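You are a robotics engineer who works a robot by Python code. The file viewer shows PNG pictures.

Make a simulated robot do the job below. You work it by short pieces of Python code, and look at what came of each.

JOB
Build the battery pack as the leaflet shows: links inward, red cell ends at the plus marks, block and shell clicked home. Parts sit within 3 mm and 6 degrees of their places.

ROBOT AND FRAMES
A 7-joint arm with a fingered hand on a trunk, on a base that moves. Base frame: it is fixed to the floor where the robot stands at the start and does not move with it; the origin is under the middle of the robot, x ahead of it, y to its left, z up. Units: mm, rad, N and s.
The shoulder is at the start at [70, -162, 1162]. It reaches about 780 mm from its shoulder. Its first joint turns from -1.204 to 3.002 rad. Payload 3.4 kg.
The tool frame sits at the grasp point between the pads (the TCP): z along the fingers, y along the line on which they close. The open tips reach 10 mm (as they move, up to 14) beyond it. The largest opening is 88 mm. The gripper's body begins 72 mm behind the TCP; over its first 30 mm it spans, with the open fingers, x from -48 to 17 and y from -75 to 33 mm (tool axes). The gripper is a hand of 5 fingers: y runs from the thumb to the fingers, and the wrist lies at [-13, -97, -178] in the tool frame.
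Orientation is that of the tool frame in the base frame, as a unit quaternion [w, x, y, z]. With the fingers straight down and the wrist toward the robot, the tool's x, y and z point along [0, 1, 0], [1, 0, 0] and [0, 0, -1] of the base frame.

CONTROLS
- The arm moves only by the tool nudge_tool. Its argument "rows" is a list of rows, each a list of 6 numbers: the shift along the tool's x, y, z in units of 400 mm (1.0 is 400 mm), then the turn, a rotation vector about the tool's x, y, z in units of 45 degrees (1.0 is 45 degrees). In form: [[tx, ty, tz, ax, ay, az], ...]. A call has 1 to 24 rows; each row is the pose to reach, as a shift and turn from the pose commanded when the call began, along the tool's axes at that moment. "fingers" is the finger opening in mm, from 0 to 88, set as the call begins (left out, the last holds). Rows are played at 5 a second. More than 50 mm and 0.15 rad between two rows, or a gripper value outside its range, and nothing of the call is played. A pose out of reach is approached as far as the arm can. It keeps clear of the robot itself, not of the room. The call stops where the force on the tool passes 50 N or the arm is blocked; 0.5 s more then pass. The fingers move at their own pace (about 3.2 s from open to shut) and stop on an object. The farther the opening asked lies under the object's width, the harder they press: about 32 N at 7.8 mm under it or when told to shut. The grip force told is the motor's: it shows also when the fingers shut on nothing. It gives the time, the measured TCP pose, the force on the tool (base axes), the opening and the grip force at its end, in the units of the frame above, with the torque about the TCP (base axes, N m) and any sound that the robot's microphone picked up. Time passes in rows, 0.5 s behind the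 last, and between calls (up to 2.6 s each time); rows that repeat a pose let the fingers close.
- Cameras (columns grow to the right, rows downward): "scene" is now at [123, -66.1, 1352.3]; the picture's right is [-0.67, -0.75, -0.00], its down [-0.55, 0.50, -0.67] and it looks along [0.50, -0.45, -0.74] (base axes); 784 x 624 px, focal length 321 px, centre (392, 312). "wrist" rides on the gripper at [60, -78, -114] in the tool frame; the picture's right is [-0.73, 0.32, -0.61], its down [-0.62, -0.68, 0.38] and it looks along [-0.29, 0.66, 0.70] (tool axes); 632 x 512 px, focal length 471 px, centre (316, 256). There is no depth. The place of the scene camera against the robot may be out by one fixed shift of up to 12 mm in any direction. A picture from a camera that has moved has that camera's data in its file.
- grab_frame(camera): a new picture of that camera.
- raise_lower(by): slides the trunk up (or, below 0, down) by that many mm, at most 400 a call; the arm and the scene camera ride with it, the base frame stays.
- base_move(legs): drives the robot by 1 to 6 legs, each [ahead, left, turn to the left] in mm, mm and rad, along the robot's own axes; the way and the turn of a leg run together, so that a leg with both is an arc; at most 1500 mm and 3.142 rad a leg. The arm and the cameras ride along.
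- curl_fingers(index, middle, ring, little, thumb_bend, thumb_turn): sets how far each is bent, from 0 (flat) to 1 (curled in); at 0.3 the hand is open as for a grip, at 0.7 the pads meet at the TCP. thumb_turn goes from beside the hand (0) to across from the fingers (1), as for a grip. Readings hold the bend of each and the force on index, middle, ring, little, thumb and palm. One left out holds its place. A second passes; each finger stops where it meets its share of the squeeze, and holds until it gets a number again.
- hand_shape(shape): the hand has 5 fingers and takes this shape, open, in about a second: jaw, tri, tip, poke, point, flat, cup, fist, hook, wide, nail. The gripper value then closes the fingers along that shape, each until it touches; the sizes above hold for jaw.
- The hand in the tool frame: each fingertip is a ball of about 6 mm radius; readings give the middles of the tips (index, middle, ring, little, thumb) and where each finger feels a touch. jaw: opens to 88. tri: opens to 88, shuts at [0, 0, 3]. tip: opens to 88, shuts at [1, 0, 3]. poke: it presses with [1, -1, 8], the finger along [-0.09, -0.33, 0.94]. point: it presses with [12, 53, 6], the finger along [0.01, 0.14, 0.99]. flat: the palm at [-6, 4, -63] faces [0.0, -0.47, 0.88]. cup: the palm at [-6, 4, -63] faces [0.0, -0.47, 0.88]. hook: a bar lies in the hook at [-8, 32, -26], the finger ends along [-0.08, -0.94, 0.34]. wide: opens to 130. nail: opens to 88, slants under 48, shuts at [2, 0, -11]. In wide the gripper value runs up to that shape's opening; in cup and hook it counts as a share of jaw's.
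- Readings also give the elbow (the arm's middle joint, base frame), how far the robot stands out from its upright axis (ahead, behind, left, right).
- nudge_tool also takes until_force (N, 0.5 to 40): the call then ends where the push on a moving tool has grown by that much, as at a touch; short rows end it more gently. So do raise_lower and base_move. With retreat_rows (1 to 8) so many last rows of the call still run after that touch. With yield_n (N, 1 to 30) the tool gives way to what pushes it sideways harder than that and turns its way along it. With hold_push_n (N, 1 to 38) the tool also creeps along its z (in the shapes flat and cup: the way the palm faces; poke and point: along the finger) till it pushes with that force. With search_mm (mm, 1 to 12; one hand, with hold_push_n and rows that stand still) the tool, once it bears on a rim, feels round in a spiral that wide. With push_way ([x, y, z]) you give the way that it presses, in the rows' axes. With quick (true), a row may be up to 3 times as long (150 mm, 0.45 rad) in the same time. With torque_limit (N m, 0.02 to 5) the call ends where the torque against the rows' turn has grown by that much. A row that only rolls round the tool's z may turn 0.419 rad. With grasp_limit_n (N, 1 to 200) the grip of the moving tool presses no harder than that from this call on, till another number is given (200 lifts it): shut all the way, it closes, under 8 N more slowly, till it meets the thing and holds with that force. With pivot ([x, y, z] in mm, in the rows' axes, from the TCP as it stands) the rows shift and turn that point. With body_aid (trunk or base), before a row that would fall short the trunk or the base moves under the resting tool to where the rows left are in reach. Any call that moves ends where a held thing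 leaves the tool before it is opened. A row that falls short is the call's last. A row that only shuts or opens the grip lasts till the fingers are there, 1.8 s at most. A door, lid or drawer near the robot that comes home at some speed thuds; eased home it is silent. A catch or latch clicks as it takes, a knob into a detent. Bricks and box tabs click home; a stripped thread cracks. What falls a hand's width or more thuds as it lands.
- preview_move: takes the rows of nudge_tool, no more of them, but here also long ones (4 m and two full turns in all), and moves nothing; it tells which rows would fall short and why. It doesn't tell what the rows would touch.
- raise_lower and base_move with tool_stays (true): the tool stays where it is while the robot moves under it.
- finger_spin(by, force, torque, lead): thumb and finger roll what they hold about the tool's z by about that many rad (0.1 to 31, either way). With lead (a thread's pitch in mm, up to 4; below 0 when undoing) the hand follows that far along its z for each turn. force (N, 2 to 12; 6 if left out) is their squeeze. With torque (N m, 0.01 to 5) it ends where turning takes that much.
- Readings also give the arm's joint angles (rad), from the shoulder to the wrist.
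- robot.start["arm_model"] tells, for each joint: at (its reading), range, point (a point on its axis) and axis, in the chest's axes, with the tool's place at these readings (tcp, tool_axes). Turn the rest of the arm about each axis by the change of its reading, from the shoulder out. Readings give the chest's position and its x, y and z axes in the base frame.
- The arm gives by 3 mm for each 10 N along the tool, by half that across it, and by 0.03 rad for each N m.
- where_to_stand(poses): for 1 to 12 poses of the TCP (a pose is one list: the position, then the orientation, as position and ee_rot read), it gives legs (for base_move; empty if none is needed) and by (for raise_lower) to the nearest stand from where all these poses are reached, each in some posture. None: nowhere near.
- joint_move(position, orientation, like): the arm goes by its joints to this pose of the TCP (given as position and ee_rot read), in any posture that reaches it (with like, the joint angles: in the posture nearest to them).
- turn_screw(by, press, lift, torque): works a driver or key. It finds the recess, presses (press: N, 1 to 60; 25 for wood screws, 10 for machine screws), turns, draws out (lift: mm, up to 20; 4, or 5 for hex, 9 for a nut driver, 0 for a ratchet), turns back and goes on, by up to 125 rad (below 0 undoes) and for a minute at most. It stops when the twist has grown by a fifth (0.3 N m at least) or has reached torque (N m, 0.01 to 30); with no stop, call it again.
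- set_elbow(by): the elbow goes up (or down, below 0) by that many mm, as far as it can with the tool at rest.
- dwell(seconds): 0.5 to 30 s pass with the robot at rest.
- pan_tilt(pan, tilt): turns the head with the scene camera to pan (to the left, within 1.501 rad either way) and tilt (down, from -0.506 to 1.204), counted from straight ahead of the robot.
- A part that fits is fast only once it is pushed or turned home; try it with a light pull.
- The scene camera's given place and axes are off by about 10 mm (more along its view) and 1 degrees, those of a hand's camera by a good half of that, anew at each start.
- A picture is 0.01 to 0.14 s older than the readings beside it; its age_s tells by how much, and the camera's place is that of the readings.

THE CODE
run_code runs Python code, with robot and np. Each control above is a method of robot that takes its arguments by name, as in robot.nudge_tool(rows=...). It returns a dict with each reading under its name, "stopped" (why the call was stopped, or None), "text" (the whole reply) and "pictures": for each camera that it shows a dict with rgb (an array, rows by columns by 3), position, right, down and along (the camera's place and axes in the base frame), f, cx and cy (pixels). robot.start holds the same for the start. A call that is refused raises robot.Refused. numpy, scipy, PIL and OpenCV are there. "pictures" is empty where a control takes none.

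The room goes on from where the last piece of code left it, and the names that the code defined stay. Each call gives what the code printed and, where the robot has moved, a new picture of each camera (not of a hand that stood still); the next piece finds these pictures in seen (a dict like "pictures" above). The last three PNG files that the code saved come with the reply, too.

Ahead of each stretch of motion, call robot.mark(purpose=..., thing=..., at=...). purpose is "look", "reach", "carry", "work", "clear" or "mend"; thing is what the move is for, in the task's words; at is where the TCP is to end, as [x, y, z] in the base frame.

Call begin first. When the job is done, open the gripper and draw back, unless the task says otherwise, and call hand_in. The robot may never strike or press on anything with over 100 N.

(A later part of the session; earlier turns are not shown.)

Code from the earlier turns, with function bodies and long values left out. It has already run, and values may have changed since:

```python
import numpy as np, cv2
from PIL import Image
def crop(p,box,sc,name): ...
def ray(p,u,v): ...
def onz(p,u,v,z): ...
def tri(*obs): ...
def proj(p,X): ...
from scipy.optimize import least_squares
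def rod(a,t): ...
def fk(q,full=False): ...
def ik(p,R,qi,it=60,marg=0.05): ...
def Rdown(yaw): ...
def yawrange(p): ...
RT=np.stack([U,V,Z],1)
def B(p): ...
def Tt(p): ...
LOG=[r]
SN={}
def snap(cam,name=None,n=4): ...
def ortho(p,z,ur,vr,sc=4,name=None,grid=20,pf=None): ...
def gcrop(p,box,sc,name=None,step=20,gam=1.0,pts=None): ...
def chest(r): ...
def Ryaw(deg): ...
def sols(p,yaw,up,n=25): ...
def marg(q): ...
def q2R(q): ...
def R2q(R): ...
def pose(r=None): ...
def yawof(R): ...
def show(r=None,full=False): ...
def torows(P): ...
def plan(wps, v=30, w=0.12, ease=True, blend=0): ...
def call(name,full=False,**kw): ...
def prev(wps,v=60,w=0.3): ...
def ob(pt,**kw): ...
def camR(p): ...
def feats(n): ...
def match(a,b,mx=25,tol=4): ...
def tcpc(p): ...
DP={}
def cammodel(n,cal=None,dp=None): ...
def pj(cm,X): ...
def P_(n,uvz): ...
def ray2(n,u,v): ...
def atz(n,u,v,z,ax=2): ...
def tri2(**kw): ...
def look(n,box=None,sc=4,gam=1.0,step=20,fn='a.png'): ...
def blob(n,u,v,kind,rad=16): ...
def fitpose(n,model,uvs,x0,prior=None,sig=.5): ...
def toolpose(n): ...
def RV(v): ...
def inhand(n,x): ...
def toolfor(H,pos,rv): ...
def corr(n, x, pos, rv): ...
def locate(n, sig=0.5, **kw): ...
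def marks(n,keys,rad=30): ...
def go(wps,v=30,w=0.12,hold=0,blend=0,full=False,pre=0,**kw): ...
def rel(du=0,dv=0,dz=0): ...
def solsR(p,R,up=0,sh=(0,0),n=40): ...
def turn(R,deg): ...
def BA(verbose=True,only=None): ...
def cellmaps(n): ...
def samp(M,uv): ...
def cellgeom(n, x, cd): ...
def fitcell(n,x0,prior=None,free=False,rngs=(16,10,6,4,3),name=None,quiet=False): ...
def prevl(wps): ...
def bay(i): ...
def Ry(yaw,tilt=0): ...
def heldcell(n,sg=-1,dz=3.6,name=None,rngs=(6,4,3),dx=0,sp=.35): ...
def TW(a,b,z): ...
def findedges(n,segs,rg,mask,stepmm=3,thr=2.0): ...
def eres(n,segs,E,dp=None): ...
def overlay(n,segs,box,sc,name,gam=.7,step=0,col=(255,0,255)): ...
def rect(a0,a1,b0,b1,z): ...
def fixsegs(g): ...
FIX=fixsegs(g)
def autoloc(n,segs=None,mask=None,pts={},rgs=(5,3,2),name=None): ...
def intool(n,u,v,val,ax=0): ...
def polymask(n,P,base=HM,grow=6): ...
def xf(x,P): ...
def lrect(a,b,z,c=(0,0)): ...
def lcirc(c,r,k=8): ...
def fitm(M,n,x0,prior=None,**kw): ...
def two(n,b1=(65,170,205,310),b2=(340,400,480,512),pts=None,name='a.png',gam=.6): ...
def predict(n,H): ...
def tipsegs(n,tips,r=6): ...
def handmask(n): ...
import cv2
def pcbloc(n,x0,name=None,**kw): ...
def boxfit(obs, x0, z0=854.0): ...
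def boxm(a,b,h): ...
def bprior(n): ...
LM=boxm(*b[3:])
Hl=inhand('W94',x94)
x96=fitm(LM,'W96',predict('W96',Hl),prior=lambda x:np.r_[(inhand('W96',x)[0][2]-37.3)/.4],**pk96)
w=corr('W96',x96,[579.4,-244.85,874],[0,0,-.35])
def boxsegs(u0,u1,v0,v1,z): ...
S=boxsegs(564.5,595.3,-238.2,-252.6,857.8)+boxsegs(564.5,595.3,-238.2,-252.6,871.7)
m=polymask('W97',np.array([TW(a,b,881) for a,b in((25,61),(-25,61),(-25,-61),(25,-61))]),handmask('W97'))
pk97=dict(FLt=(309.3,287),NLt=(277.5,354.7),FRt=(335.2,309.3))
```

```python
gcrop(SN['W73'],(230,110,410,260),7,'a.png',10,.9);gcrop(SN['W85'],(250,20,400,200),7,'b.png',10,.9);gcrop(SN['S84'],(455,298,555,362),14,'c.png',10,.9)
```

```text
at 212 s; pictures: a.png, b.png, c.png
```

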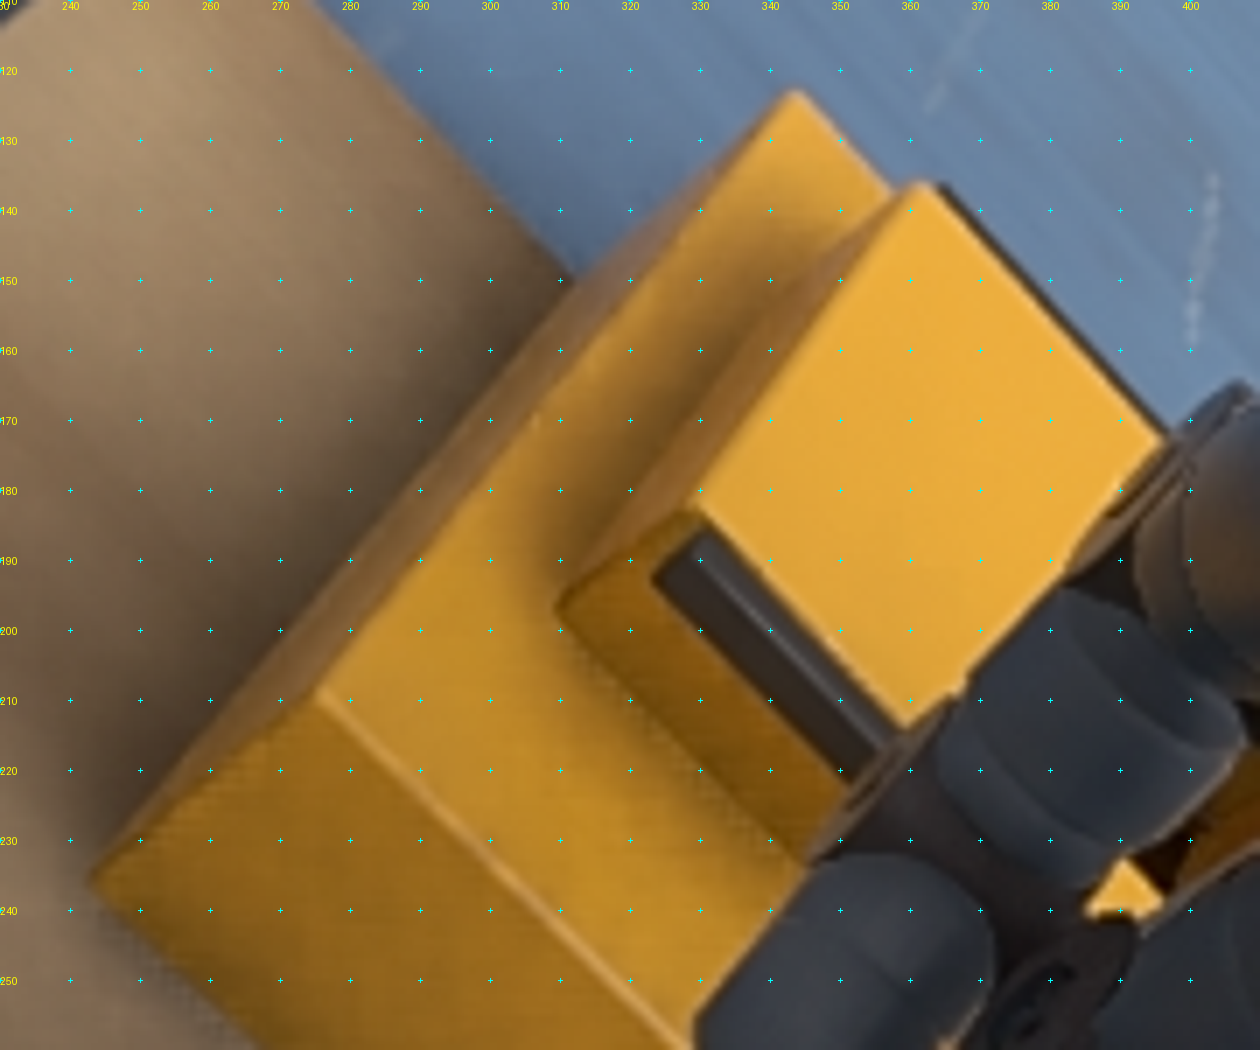

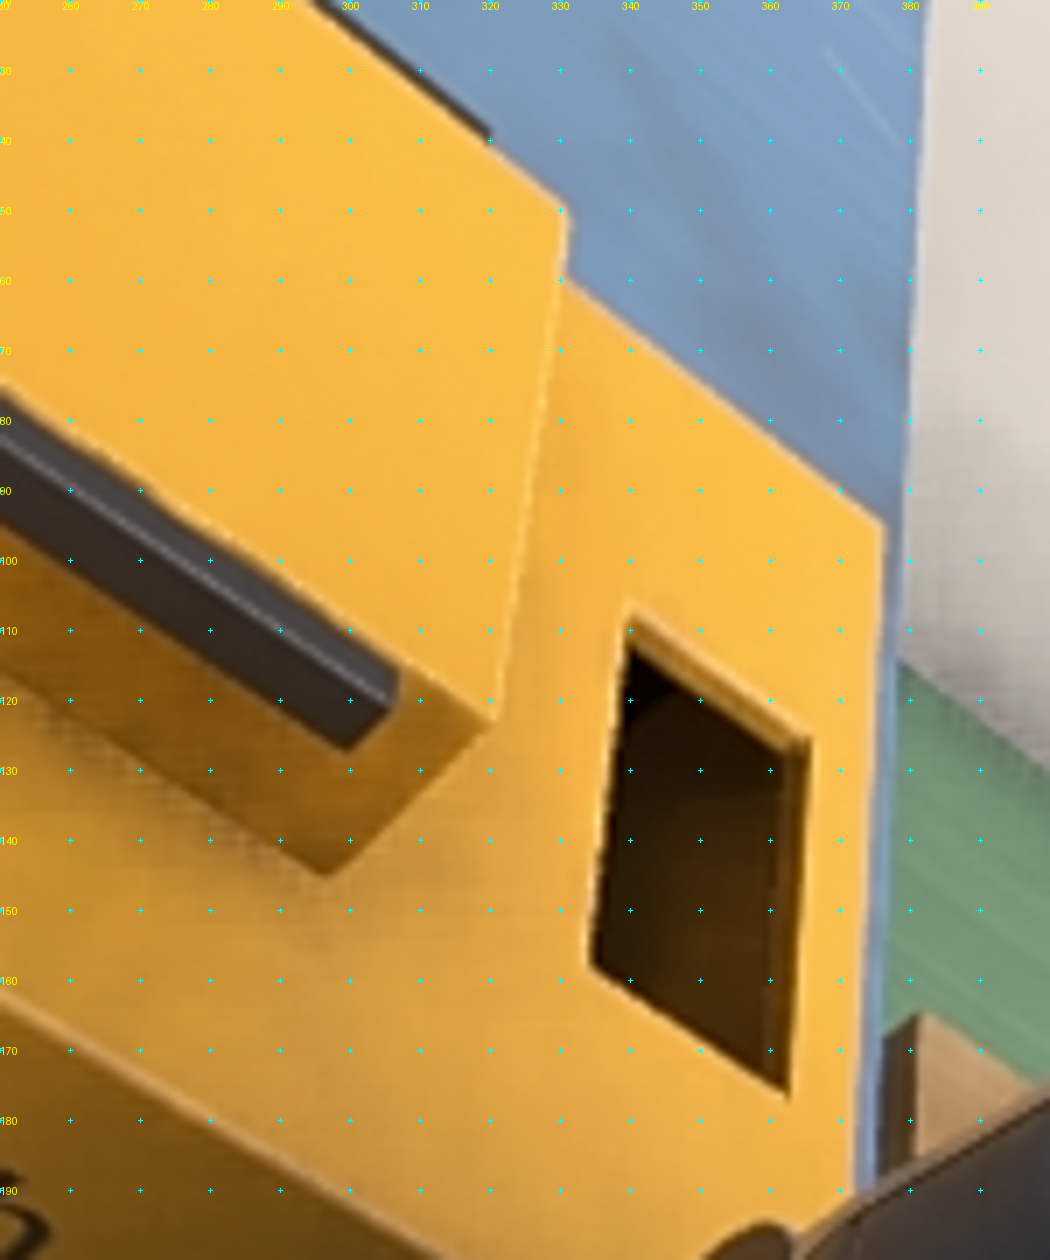

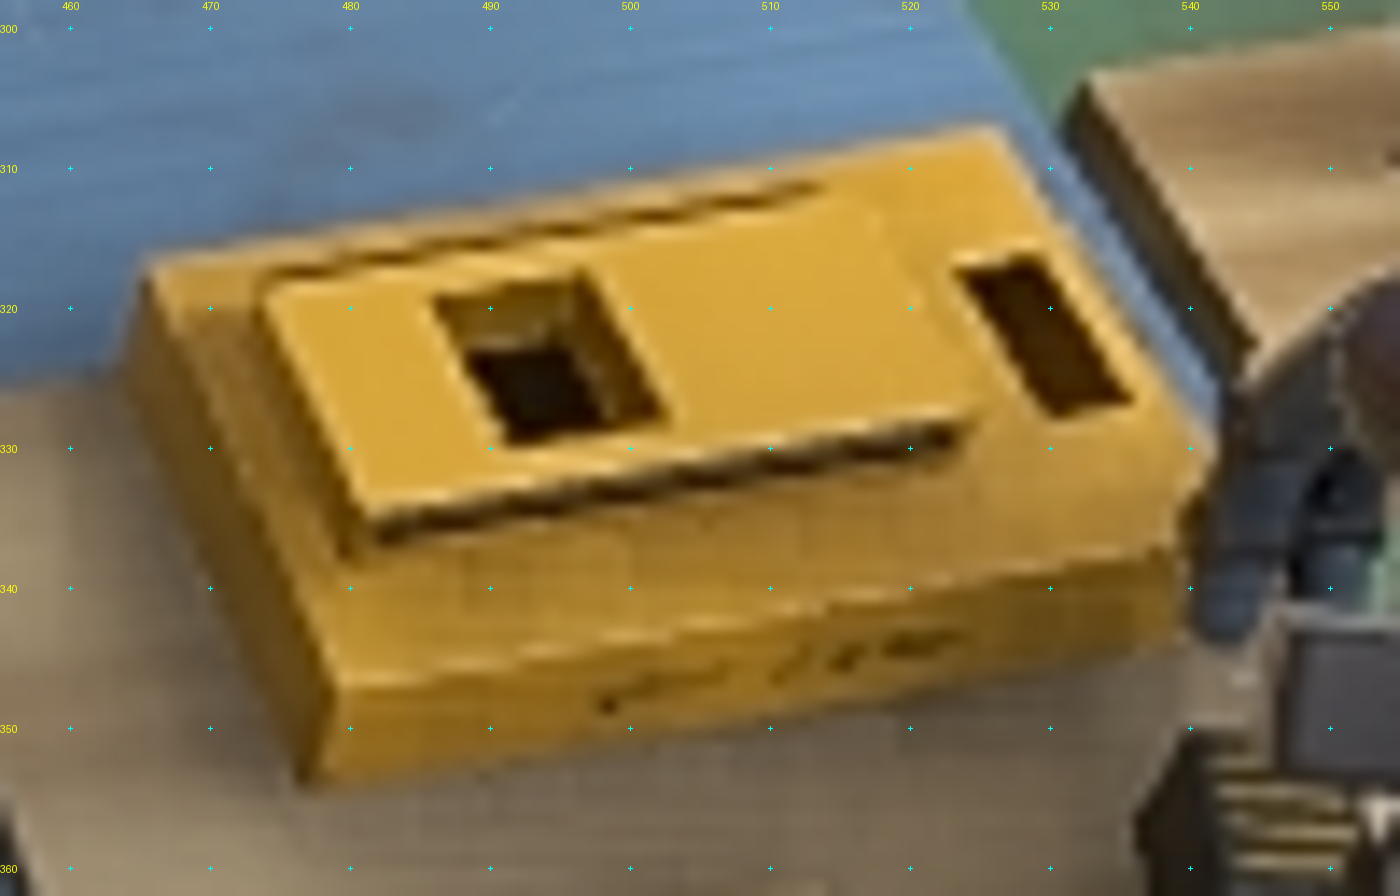

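```python
def shm(d):
    A,L,h1,A2,b2L,b2R,h2,Aw,bwL,bwR,Al,blL,blR=d;M={}
    for k,s in(('N',-1),('F',1)):
        for e,bm,br,bw,bl in(('L',L,b2L,bwL,blL),('R',-L,b2R,bwR,blR)):
            M['m'+k+e+'b']=(s*A,bm,0);M['m'+k+e+'t']=(s*A,bm,h1);M['r'+k+e+'b']=(s*A2,br,h1);M['r'+k+e+'t']=(s*A2,br,h2)
            M['w'+k+e]=(s*Aw,bw,h2);M['l'+k+e]=(s*Al,bl,h1)
    return {k:np.array(v) for k,v in M.items()}
SO={'W84':dict(mFRt=(346.5,121.3),rNRt=(284.5,157),rNRb=(263.5,176),rFRt=(298.5,85),wNL=(96.5,24.5),wNR=(175,74.5),wFR=(196.5,23.5),lFL=(308.3,134.5),lFR=(334.7,152),lNR=(328.7,203),lNL=(300.7,186)),
'W93':dict(mNLb=(279.7,102),mNLt=(306.3,71.5),rNLb=(335.7,85.3),rNLt=(351,69.3),rFLt=(393,72.5),wNL=(377.5,106),wFL=(405.2,105.7),wFR=(424.5,141.7),wNR=(398.3,145.3)),
'W73':dict(mNLb=(242.5,235.7),mNLt=(275,208.3),mFLt=(343.6,122),rNLb=(309,196.5),rNLt=(328.5,181.3),rFLt=(361.3,135.3),mNRt=(489,417.7),mNRb=(443,425)),
'W85':dict(mFRt=(376.6,94.7),rFRt=(331.8,49.7),rNRt=(321,123),rNRb=(296.5,145.3),lFL=(339.7,106),lFR=(366.2,124.7),lNR=(363,177.3),lNL=(334,158.3))}
SO['W73']
ns=list(SO)
def f(x):
    M=shm(x[3:16]);X=np.r_[x[0],x[1],854,0,0,x[2]];e=[]
    for i,n in enumerate(ns):
        d=x[16+6*i:22+6*i]
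        e.append(((pj(cammodel(n,dp=d),xf(X,np.array([M[k] for k in SO[n]]))@RT.T)-np.array(list(SO[n].values())))/.4).ravel())
        e.append(np.r_[d[:3]/1,d[3:]/.0015])
    return np.concatenate(e)
o=least_squares(f,np.r_[704,-431,-.4,44,74.5,28,24,65,-45,43,15.5,39,13,15.5,-54,-68,np.zeros(24)],x_scale=np.r_[np.ones(16),np.tile([1,1,1,.002,.002,.002],4)])
sd=np.sqrt(np.diag(np.linalg.inv(o.jac.T@o.jac)))
print(o.x[:16],sd[:16],(o.fun*.4).round(1))
SM=shm(o.x[3:16]);XS=np.r_[o.x[:2],854,0,0,o.x[2]]
for i,n in enumerate(ns):DP[n]=o.x[16+6*i:22+6*i]
# rail
loc=lambda p:RV(XS[3:]).T@(p-XS[:3])
for uv in((307,115.5),(306,121),(299.5,127.7)):print(loc(tri2(W85=uv,W84={307:(271,150),306:(270,155.5),299.5:(264.5,161.5)}[uv[0]])[0]))
```

```text
[ 702.66 -432.1    -0.4    43.28   74.48   28.41   22.63   65.6   -35.23   43.4    16.04   40.06   12.8    16.54  -53.1   -69.1 ] [0.79 0.54 0.09 0.22 0.25 0.2  0.12 0.25 0.2  0.21 0.14 0.26 0.2  0.11 0.24 0.28] [ 0.   0.2 -0.3 -0.3  0.3  0.3 -0.1 -0.3 -0.   0.2 -0.5 -0.4  0.2  0.4  0.5  0.1 -0.  -0.3  0.2 -0.  -0.2  0.1 -0.4  0.   0.  -0.3  0.1 -0.1 -0.2 -0.4  0.2
  0.1 -0.4  0.1  0.5 -0.1 -0.5  0.3 -0.2 -0.1  0.  -0.   0.4  0.3  0.1 -0.1 -0.2  0.1  0.1  0.1  0.1 -0.  -0.4  0.3  0.3 -0.2  0.3  0.1 -0.4  0.5  0.5 -0.5
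 -0.1 -0.2 -0.5 -0.4  0.3  0.4  0.1  0.1 -0.   0.1  0.   0.  -0.1  0.1 -0.4  0.4 -0.1 -0.2  0.3  0.4  0.2 -0.4  0.1  0.1 -0.  -0.3 -0.1 -0.3  0.5 -0.2 -0.3
 -0.1  0.2  0.1]
[-21.8  -29.82  42.01]
[-24.45 -29.99  41.74]
[-25.12 -29.81  38.19]
at 212 s; pictures: none, as the robot has not moved
```

```python
prev([rel(0,0,22),((592,-262,932),-.4),((700,-422,930),-.6),((703.3,-427.3,912),-.6),((703.3,-427.3,894),-.6)])
r=go([rel(0,0,22),((590,-259,932),-.4)],v=20,blend=.5)
look('W99')
robot.mark(purpose='reach',thing='yellow shell',at=B([703.3,-427.3,894.5]).tolist())
r=call('hand_shape',shape='tri')
r=go([((698,-419,928),-.6),((703.3,-427.3,912),-.6)],v=30,blend=.7,fingers=64,full=True)
look('W100',(60,60,560,512),2.8,0.9)
```

```text
5 every row is in reach
fingertips at the last pose, as now bent (base frame): [[497.0, -685.0, 889.0], [465.0, -678.0, 932.0], [457.0, -690.0, 939.0], [453.0, -699.0, 945.0], [445.0, -661.0, 890.0]]
t 213.1 uvz [ 588.34 -260.1   930.9 ] cmd [ 590. -259.  932.] yaw -0.1 zax [   0.2    0.3 -100. ] F [-0.02 -0.45  1.  ] w 44.0 ff [0.0, 0.0, 0.0, 0.0, 0.0, 0.1] stop None
    joints allow a turn about the tool's z of : [0.349, -0.873]
W99 camTCP [ 589.64 -261.79  931.39] yaw 0.02 zax [   0.3    0.  -100. ]
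t 214.0 uvz [ 588.3  -260.01  930.7 ] cmd [ 590. -259.  932.] yaw -0.1 zax [   0.3    0.1 -100. ] F [0.42 0.29 0.1 ] w 81.5 ff [0.0, 0.1, 0.1, 0.0, 0.1, 0.0] stop None
t 216.5 uvz [ 700.86 -427.69  911.8 ] cmd [ 703.3 -427.3  912. ] yaw -0.1 zax [   0.2    0.3 -100. ] F [ 0.3  -0.19  0.6 ] w 64.5 ff [0.0, 0.1, 0.0, 0.1, 0.0, 0.1] stop None
    joints allow a turn about the tool's z of : [2.094, 0.0]
    tips [[7.2, 38.2, 3.4], [-8.1, 37.6, 3.0], [-21.1, -5.6, -47.5], [-30.8, -7.2, -51.4], [-0.4, -38.7, 2.9]] q [1.398, 1.138, -1.953, 1.508, 0.983, -0.482, 0.819] M [0.01 0.03 0.  ] trunk [-749.0, 191.0]
W100 camTCP [ 702.88 -427.9   911.97] yaw -0.02 zax [   0.2    0.1 -100. ]
at 216 s; pictures: scene, wrist, a.png
```

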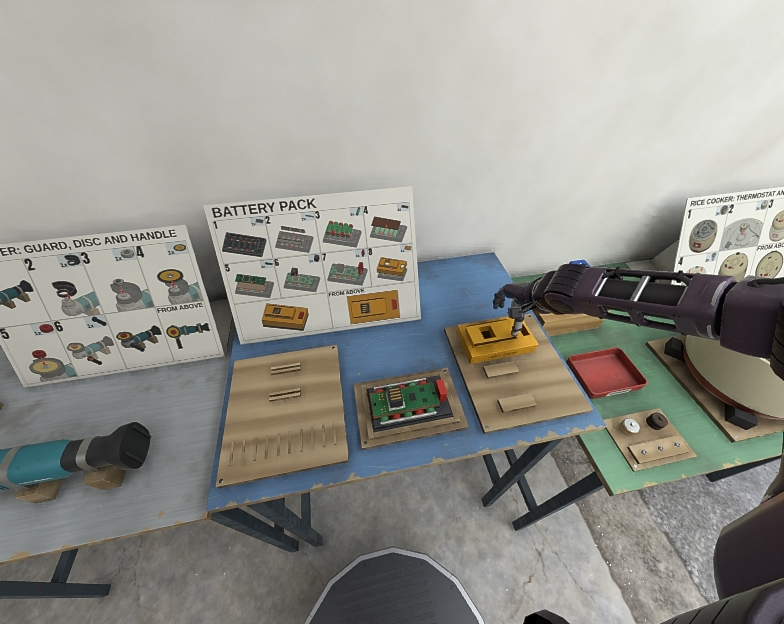

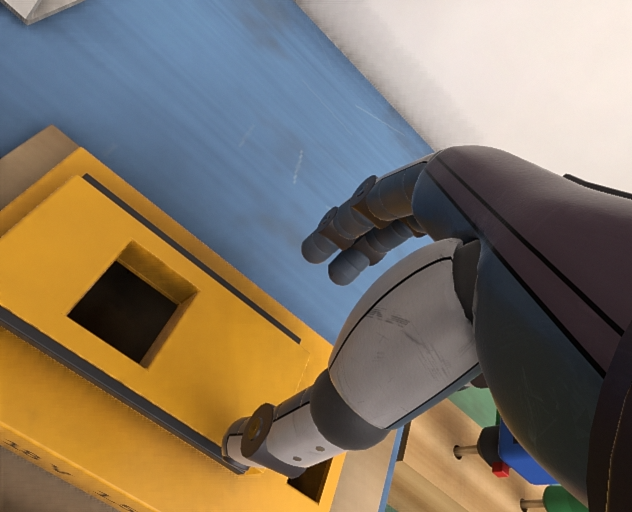

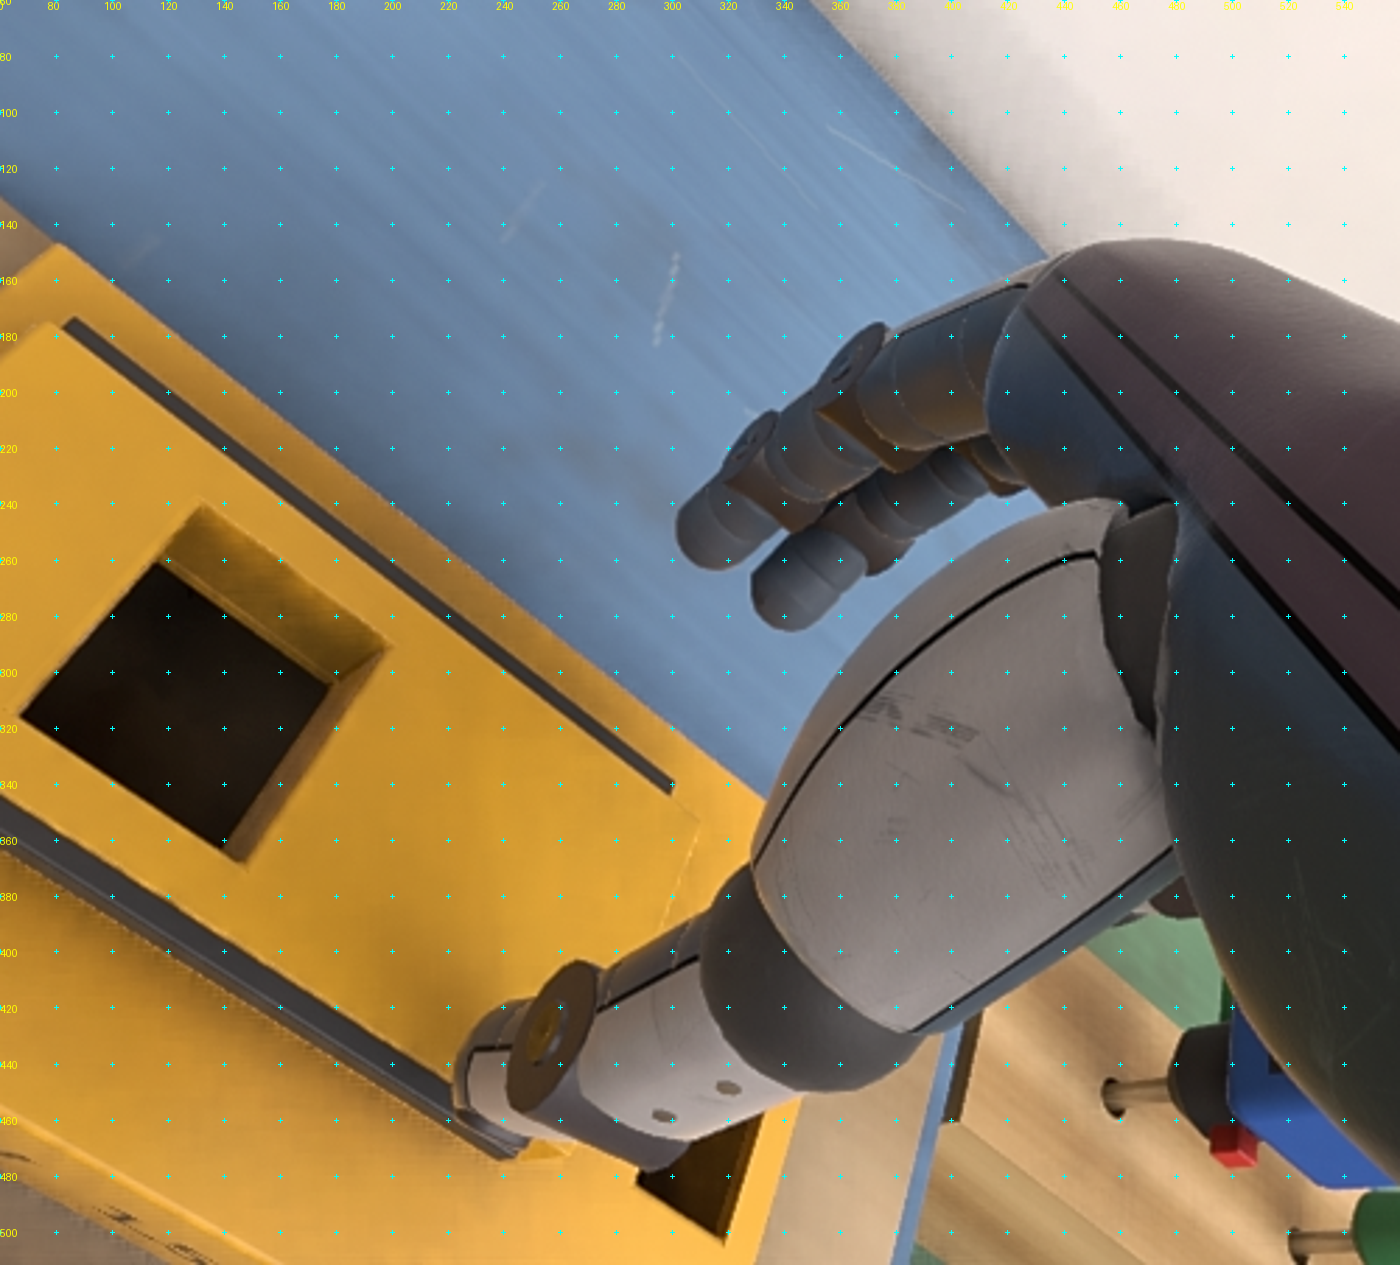

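```python
pk100=dict(mFLt=(80.7,146),rFLt=(76,173.5),wFL=(131.5,239.5),wFR=(199.5,290.7),wNR=(147,369),wNL=(66.3,315.3),rFRt=(310.3,352.5),rNRt=(263.5,473),lNL=(286.7,482),lNR=(319,504.5))
x100=fitm(SM,'W100',XS,**pk100);print(inhand('W100',x100))
```

```text
fit [ 685.29 -407.42  854.64    0.04    0.02    0.61] sd [0.21 0.11 0.16 0.15 0.25 0.08] res [ 0.1  0.2 -0.4  0.4  0.6 -0.5  0.5 -0.8  0.5  0.7 -1.1 -0.   0.1  1.1  0.2 -1.1 -0.5  0.7  0.  -0.6]
(array([ 20.41, -17.7 ,  57.32]), array([[ 0.01,  1.  ,  0.  ],
       [ 1.  , -0.01,  0.  ],
       [ 0.  ,  0.  , -1.  ]]))
at 216 s; pictures: none, as the robot has not moved
```

```python
s=snap('scene','S100');
im=Image.new('RGB',(1400,1500));im.paste(gcrop(SN['S84'],(340,290,620,440),5,None,20,.8),(0,0));im.paste(gcrop(s,(340,290,620,440),5,None,20,.8),(0,750));im.save('a.png')
gcrop(SN['W99'],(0,0,632,512),2.2,'b.png',50,.7)
for r in LOG[-3:]:print([ (k,r[k]) for k in r if k in('heard','touch','stopped','robot x, y, heading')])
look('W101');print(np.abs(SN['W101']['rgb'].astype(float)-SN['W100']['rgb']).mean())
```

```text
[('stopped', None), ('robot x, y, heading', [125.9, -127.7, -0.407])]
[('stopped', None), ('robot x, y, heading', [125.9, -127.7, -0.407])]
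[('stopped', None), ('robot x, y, heading', [125.9, -127.7, -0.407])]
W101 camTCP [ 702.88 -427.9   911.97] yaw -0.02 zax [   0.2    0.1 -100. ]
0.8825559978243671
at 216 s; pictures: a.png, b.png
```

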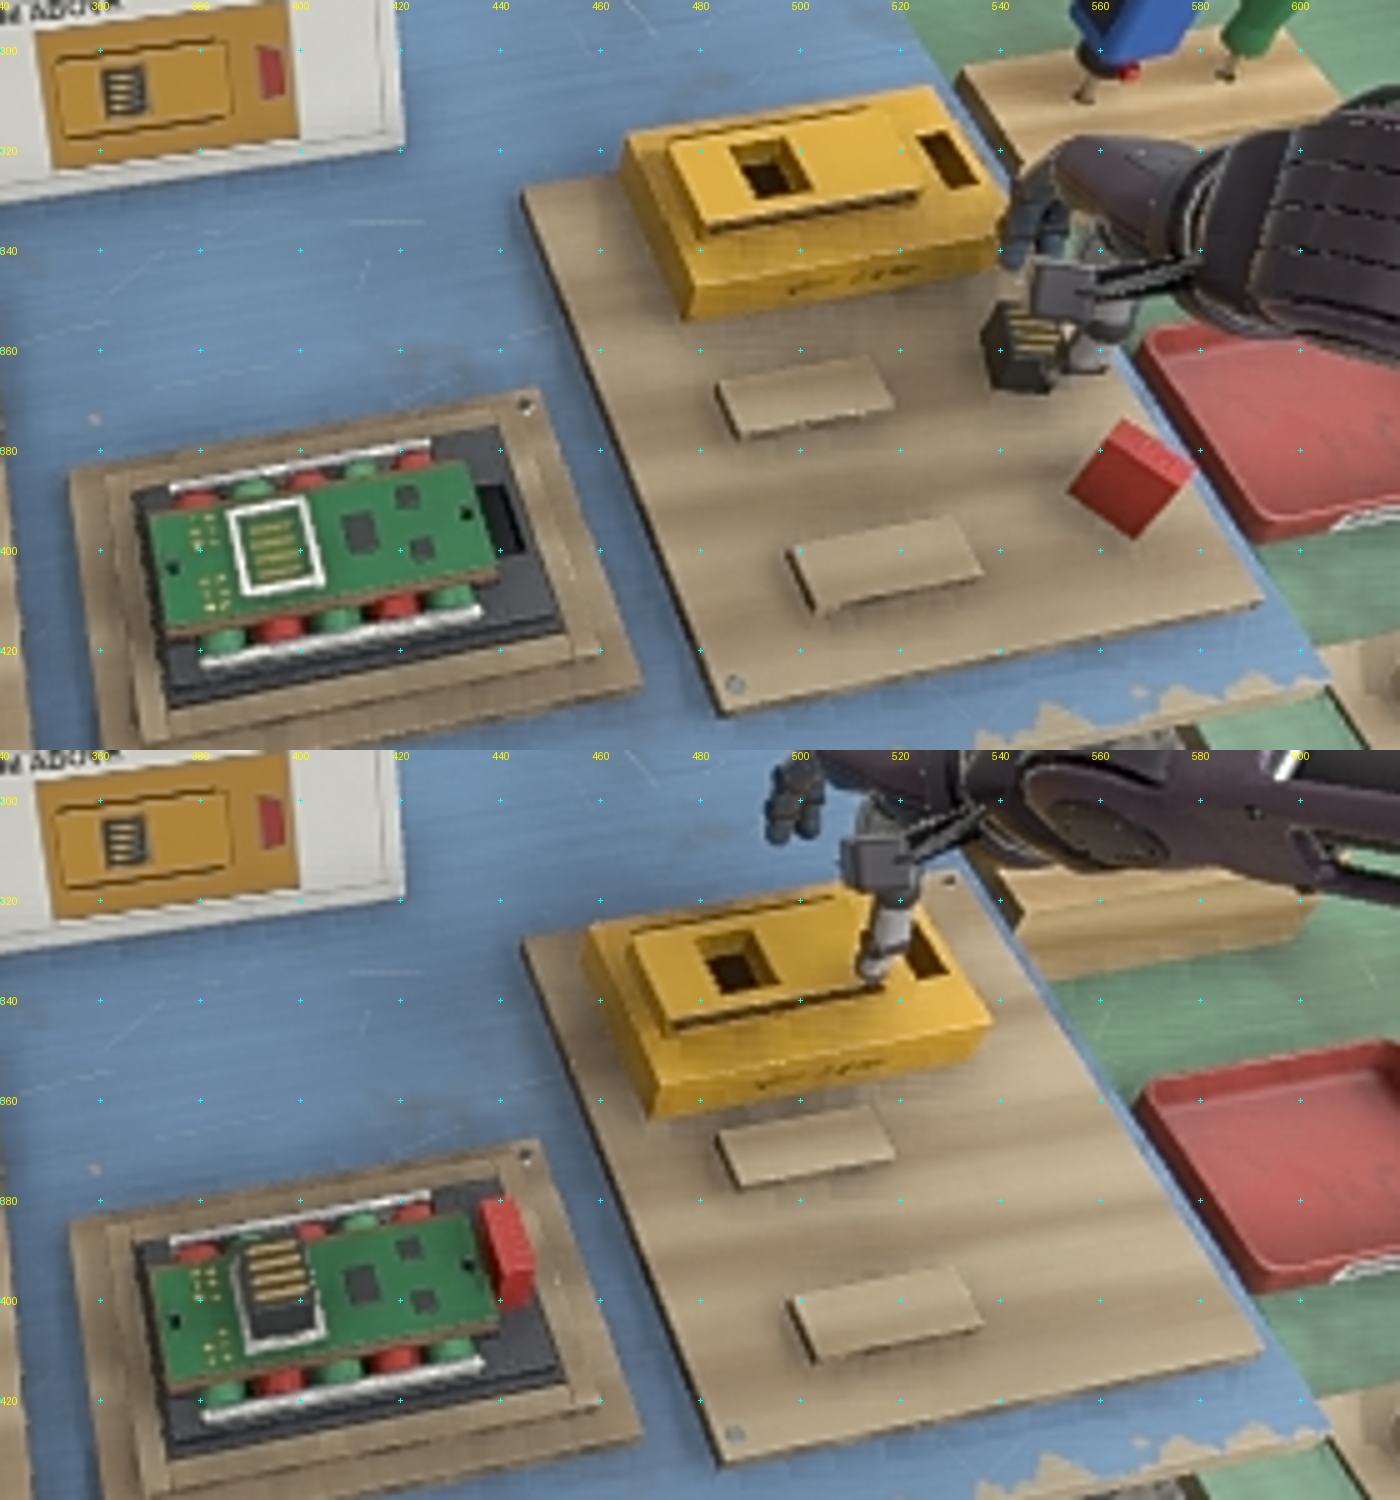

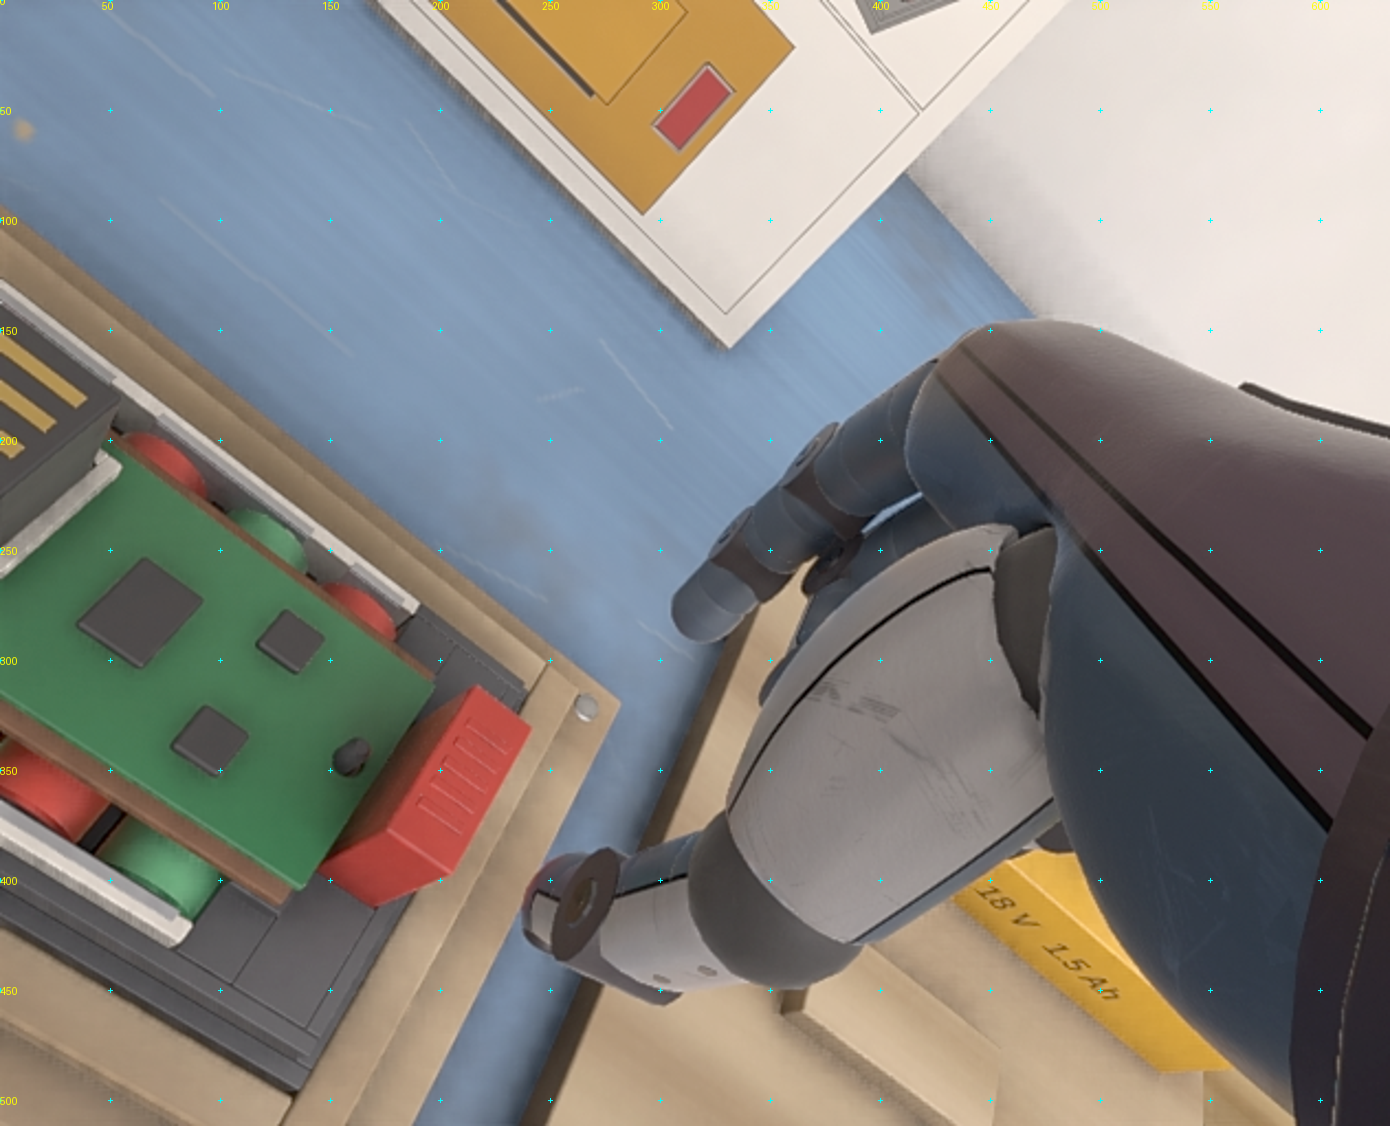

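```python
robot.mark(purpose='reach',thing='yellow shell',at=B([686.4,-402.8,894]).tolist())
r=go([((686.4,-402.8,912.5),0.1),((686.4,-402.8,897),0.1)],v=10,blend=.5,full=True)
look('W102',(60,60,560,512),2.8,0.9)
```

```text
t 218.1 uvz [ 686.22 -402.34  895.  ] cmd [ 686.4 -402.8  897. ] yaw 0.5 zax [  -0.1    0.3 -100. ] F [-0.65  0.48  0.4 ] w 64.5 ff [0.1, 0.0, 0.0, 0.0, 0.0, 0.0] stop None
    joints allow a turn about the tool's z of : [2.269, -0.175]
    tips [[7.2, 38.2, 3.4], [-8.1, 37.6, 3.0], [-21.1, -5.6, -47.5], [-30.8, -7.2, -51.4], [-0.4, -38.7, 2.9]] q [1.314, 1.141, -1.901, 1.599, 0.791, -0.52, 0.997] M [ 0.01 -0.05 -0.01] trunk [-749.0, 191.0]
W102 camTCP [ 685.91 -403.99  895.21] yaw 0.34 zax [   0.     0.3 -100. ]
at 218 s; pictures: scene, wrist, a.png
```

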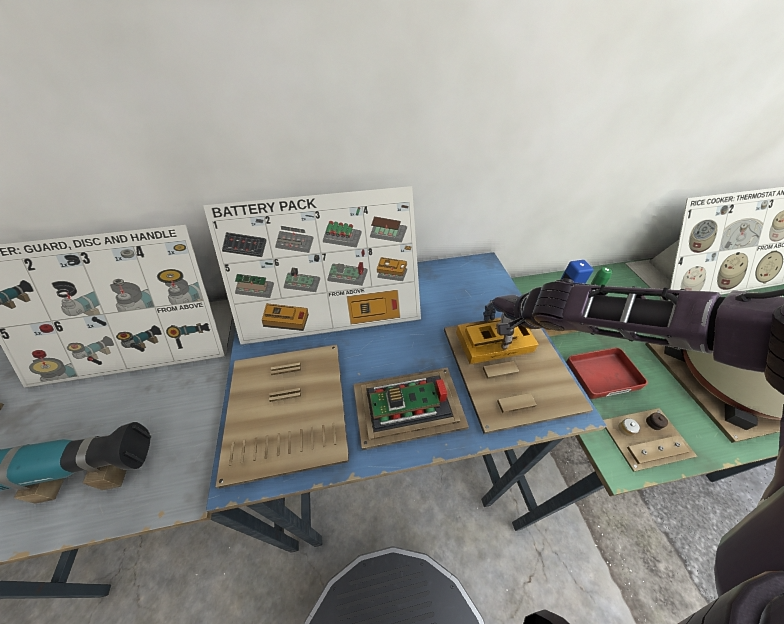

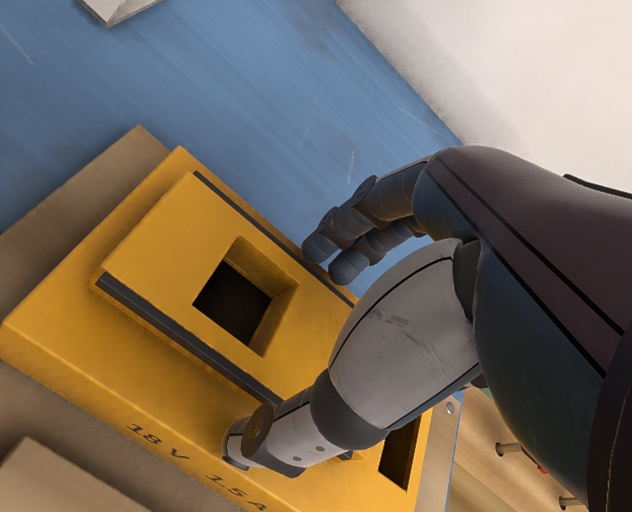

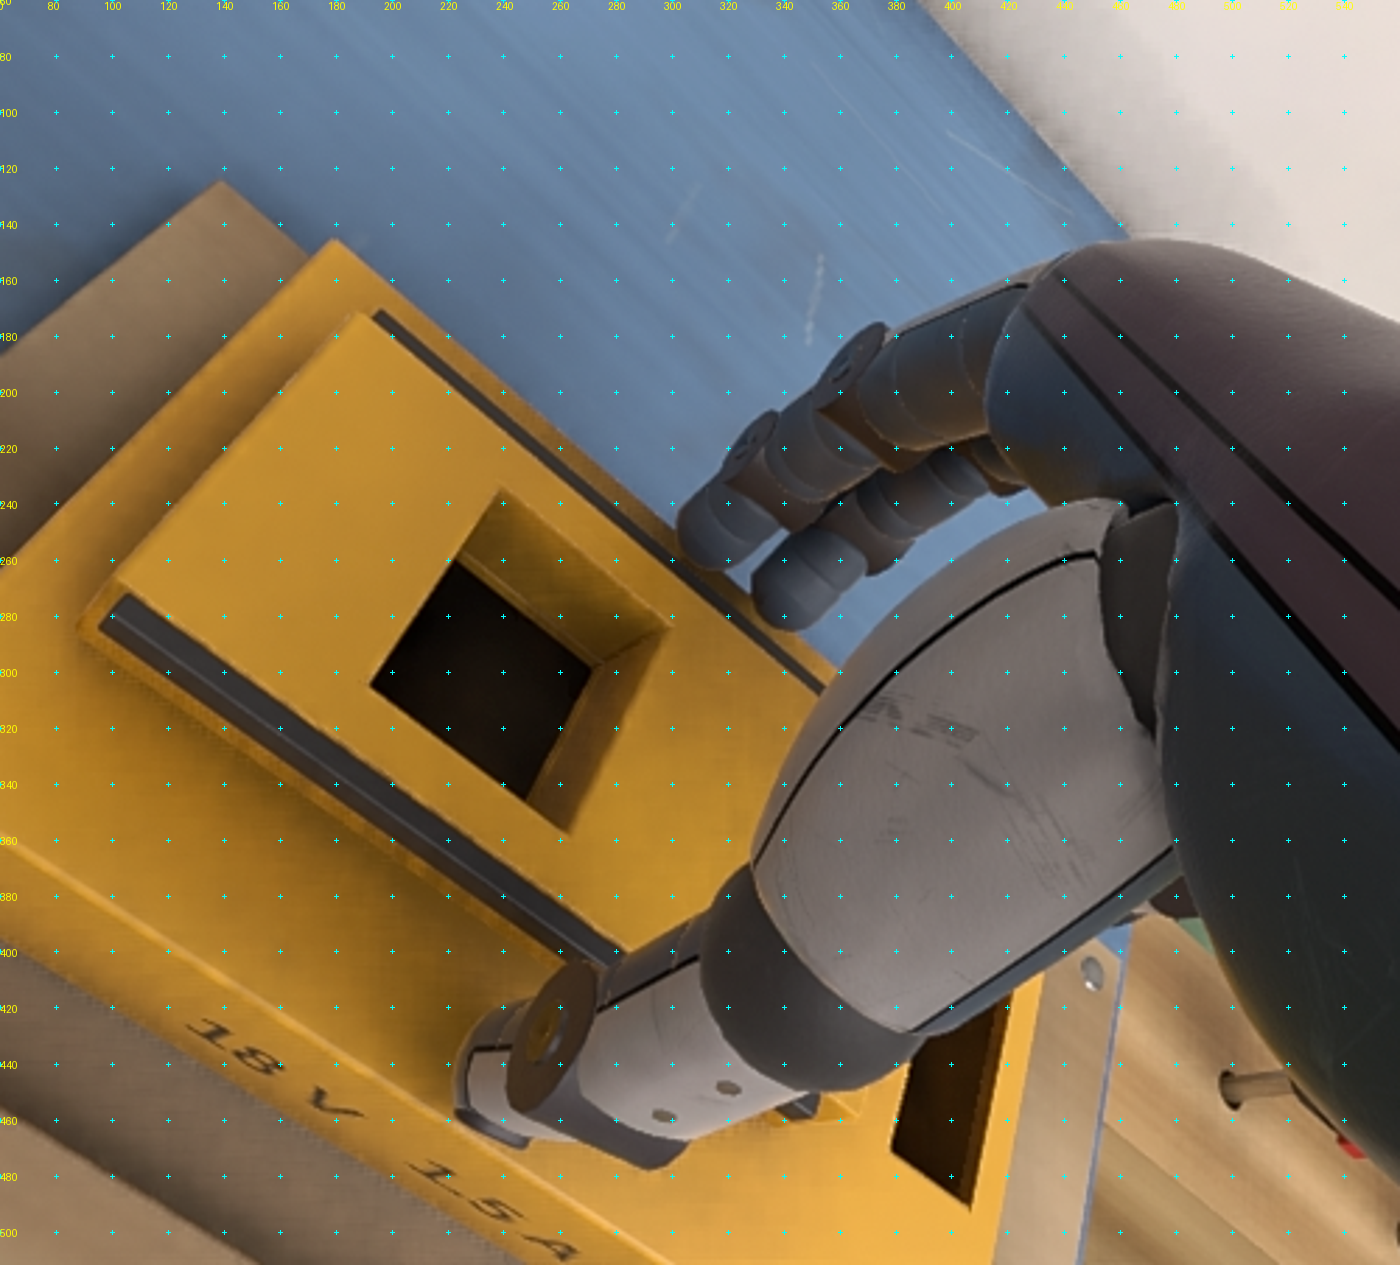

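```python
pk102=dict(mFLt=(179.2,144.3),rFLt=(187,170.3),rNLt=(101.3,265.8),wFL=(238.7,233.5),wFR=(299.7,284),wNR=(263.3,358),wNL=(191.3,304.5),rNRt=(366.7,459),lNL=(377.7,471),lNR=(407,492.5))
x102=fitm(SM,'W102',x100,**pk102);H=inhand('W102',x102);print(H)
dz=(28.4+10.2)-H[0][2];du=H[0][1]+.8;print(du,dz)
assert abs(du)<2.5 and -4<dz<1
r=go([rel(du,0,dz)],v=2,hold=5,fingers=0,grasp_limit_n=26,full=True)
look('W103',(0,100,500,512),2.8,0.9)
```

```text
fit [ 683.94 -407.89  855.      0.13    0.19    0.49] sd [0.21 0.12 0.15 0.14 0.22 0.09] res [ 0.   0.2  0.4  0.2 -0.3 -0.2  0.4 -0.1 -0.4 -0.8 -0.3  0.3 -0.   0.4  0.6 -0.3 -0.3  0.2 -0.2 -0.1]
(array([-4.02, -2.  , 40.2 ]), array([[ 0.,  1.,  0.],
       [ 1., -0.,  0.],
       [ 0.,  0., -1.]]))
-1.1977893104151056 -1.600368795799369
t 220.2 uvz [ 683.32 -403.94  892.2 ] cmd [ 685.2 -402.8  895.4] yaw 0.5 zax [  -0.1    0.3 -100. ] F [ 0.66 -0.26 -0.1 ] w 38.0 ff [15.4, 19.1, 0.0, 0.0, 31.9, 0.1] stop None
    mean force : [0.15, 0.1, 0.12]
    touch : [[7.8, 26.7, 1.4], [-9.0, 26.2, 3.3], None, None, [2.0, -26.9, 1.1]]
    joints allow a turn about the tool's z of : [2.269, -0.175]
    tips [[7.1, 28.2, 3.2], [-8.7, 26.7, 2.3], [-20.7, -6.5, -52.5], [-31.0, -6.9, -58.3], [0.0, -28.3, 2.0]] q [1.307, 1.143, -1.901, 1.599, 0.784, -0.518, 1.004] M [ 0.01 -0.01 -0.02] trunk [-749.0, 191.0]
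W103 camTCP [ 684.84 -404.48  893.51] yaw 0.43 zax [   0.     0.3 -100. ]
at 220 s; pictures: scene, wrist, a.png
```

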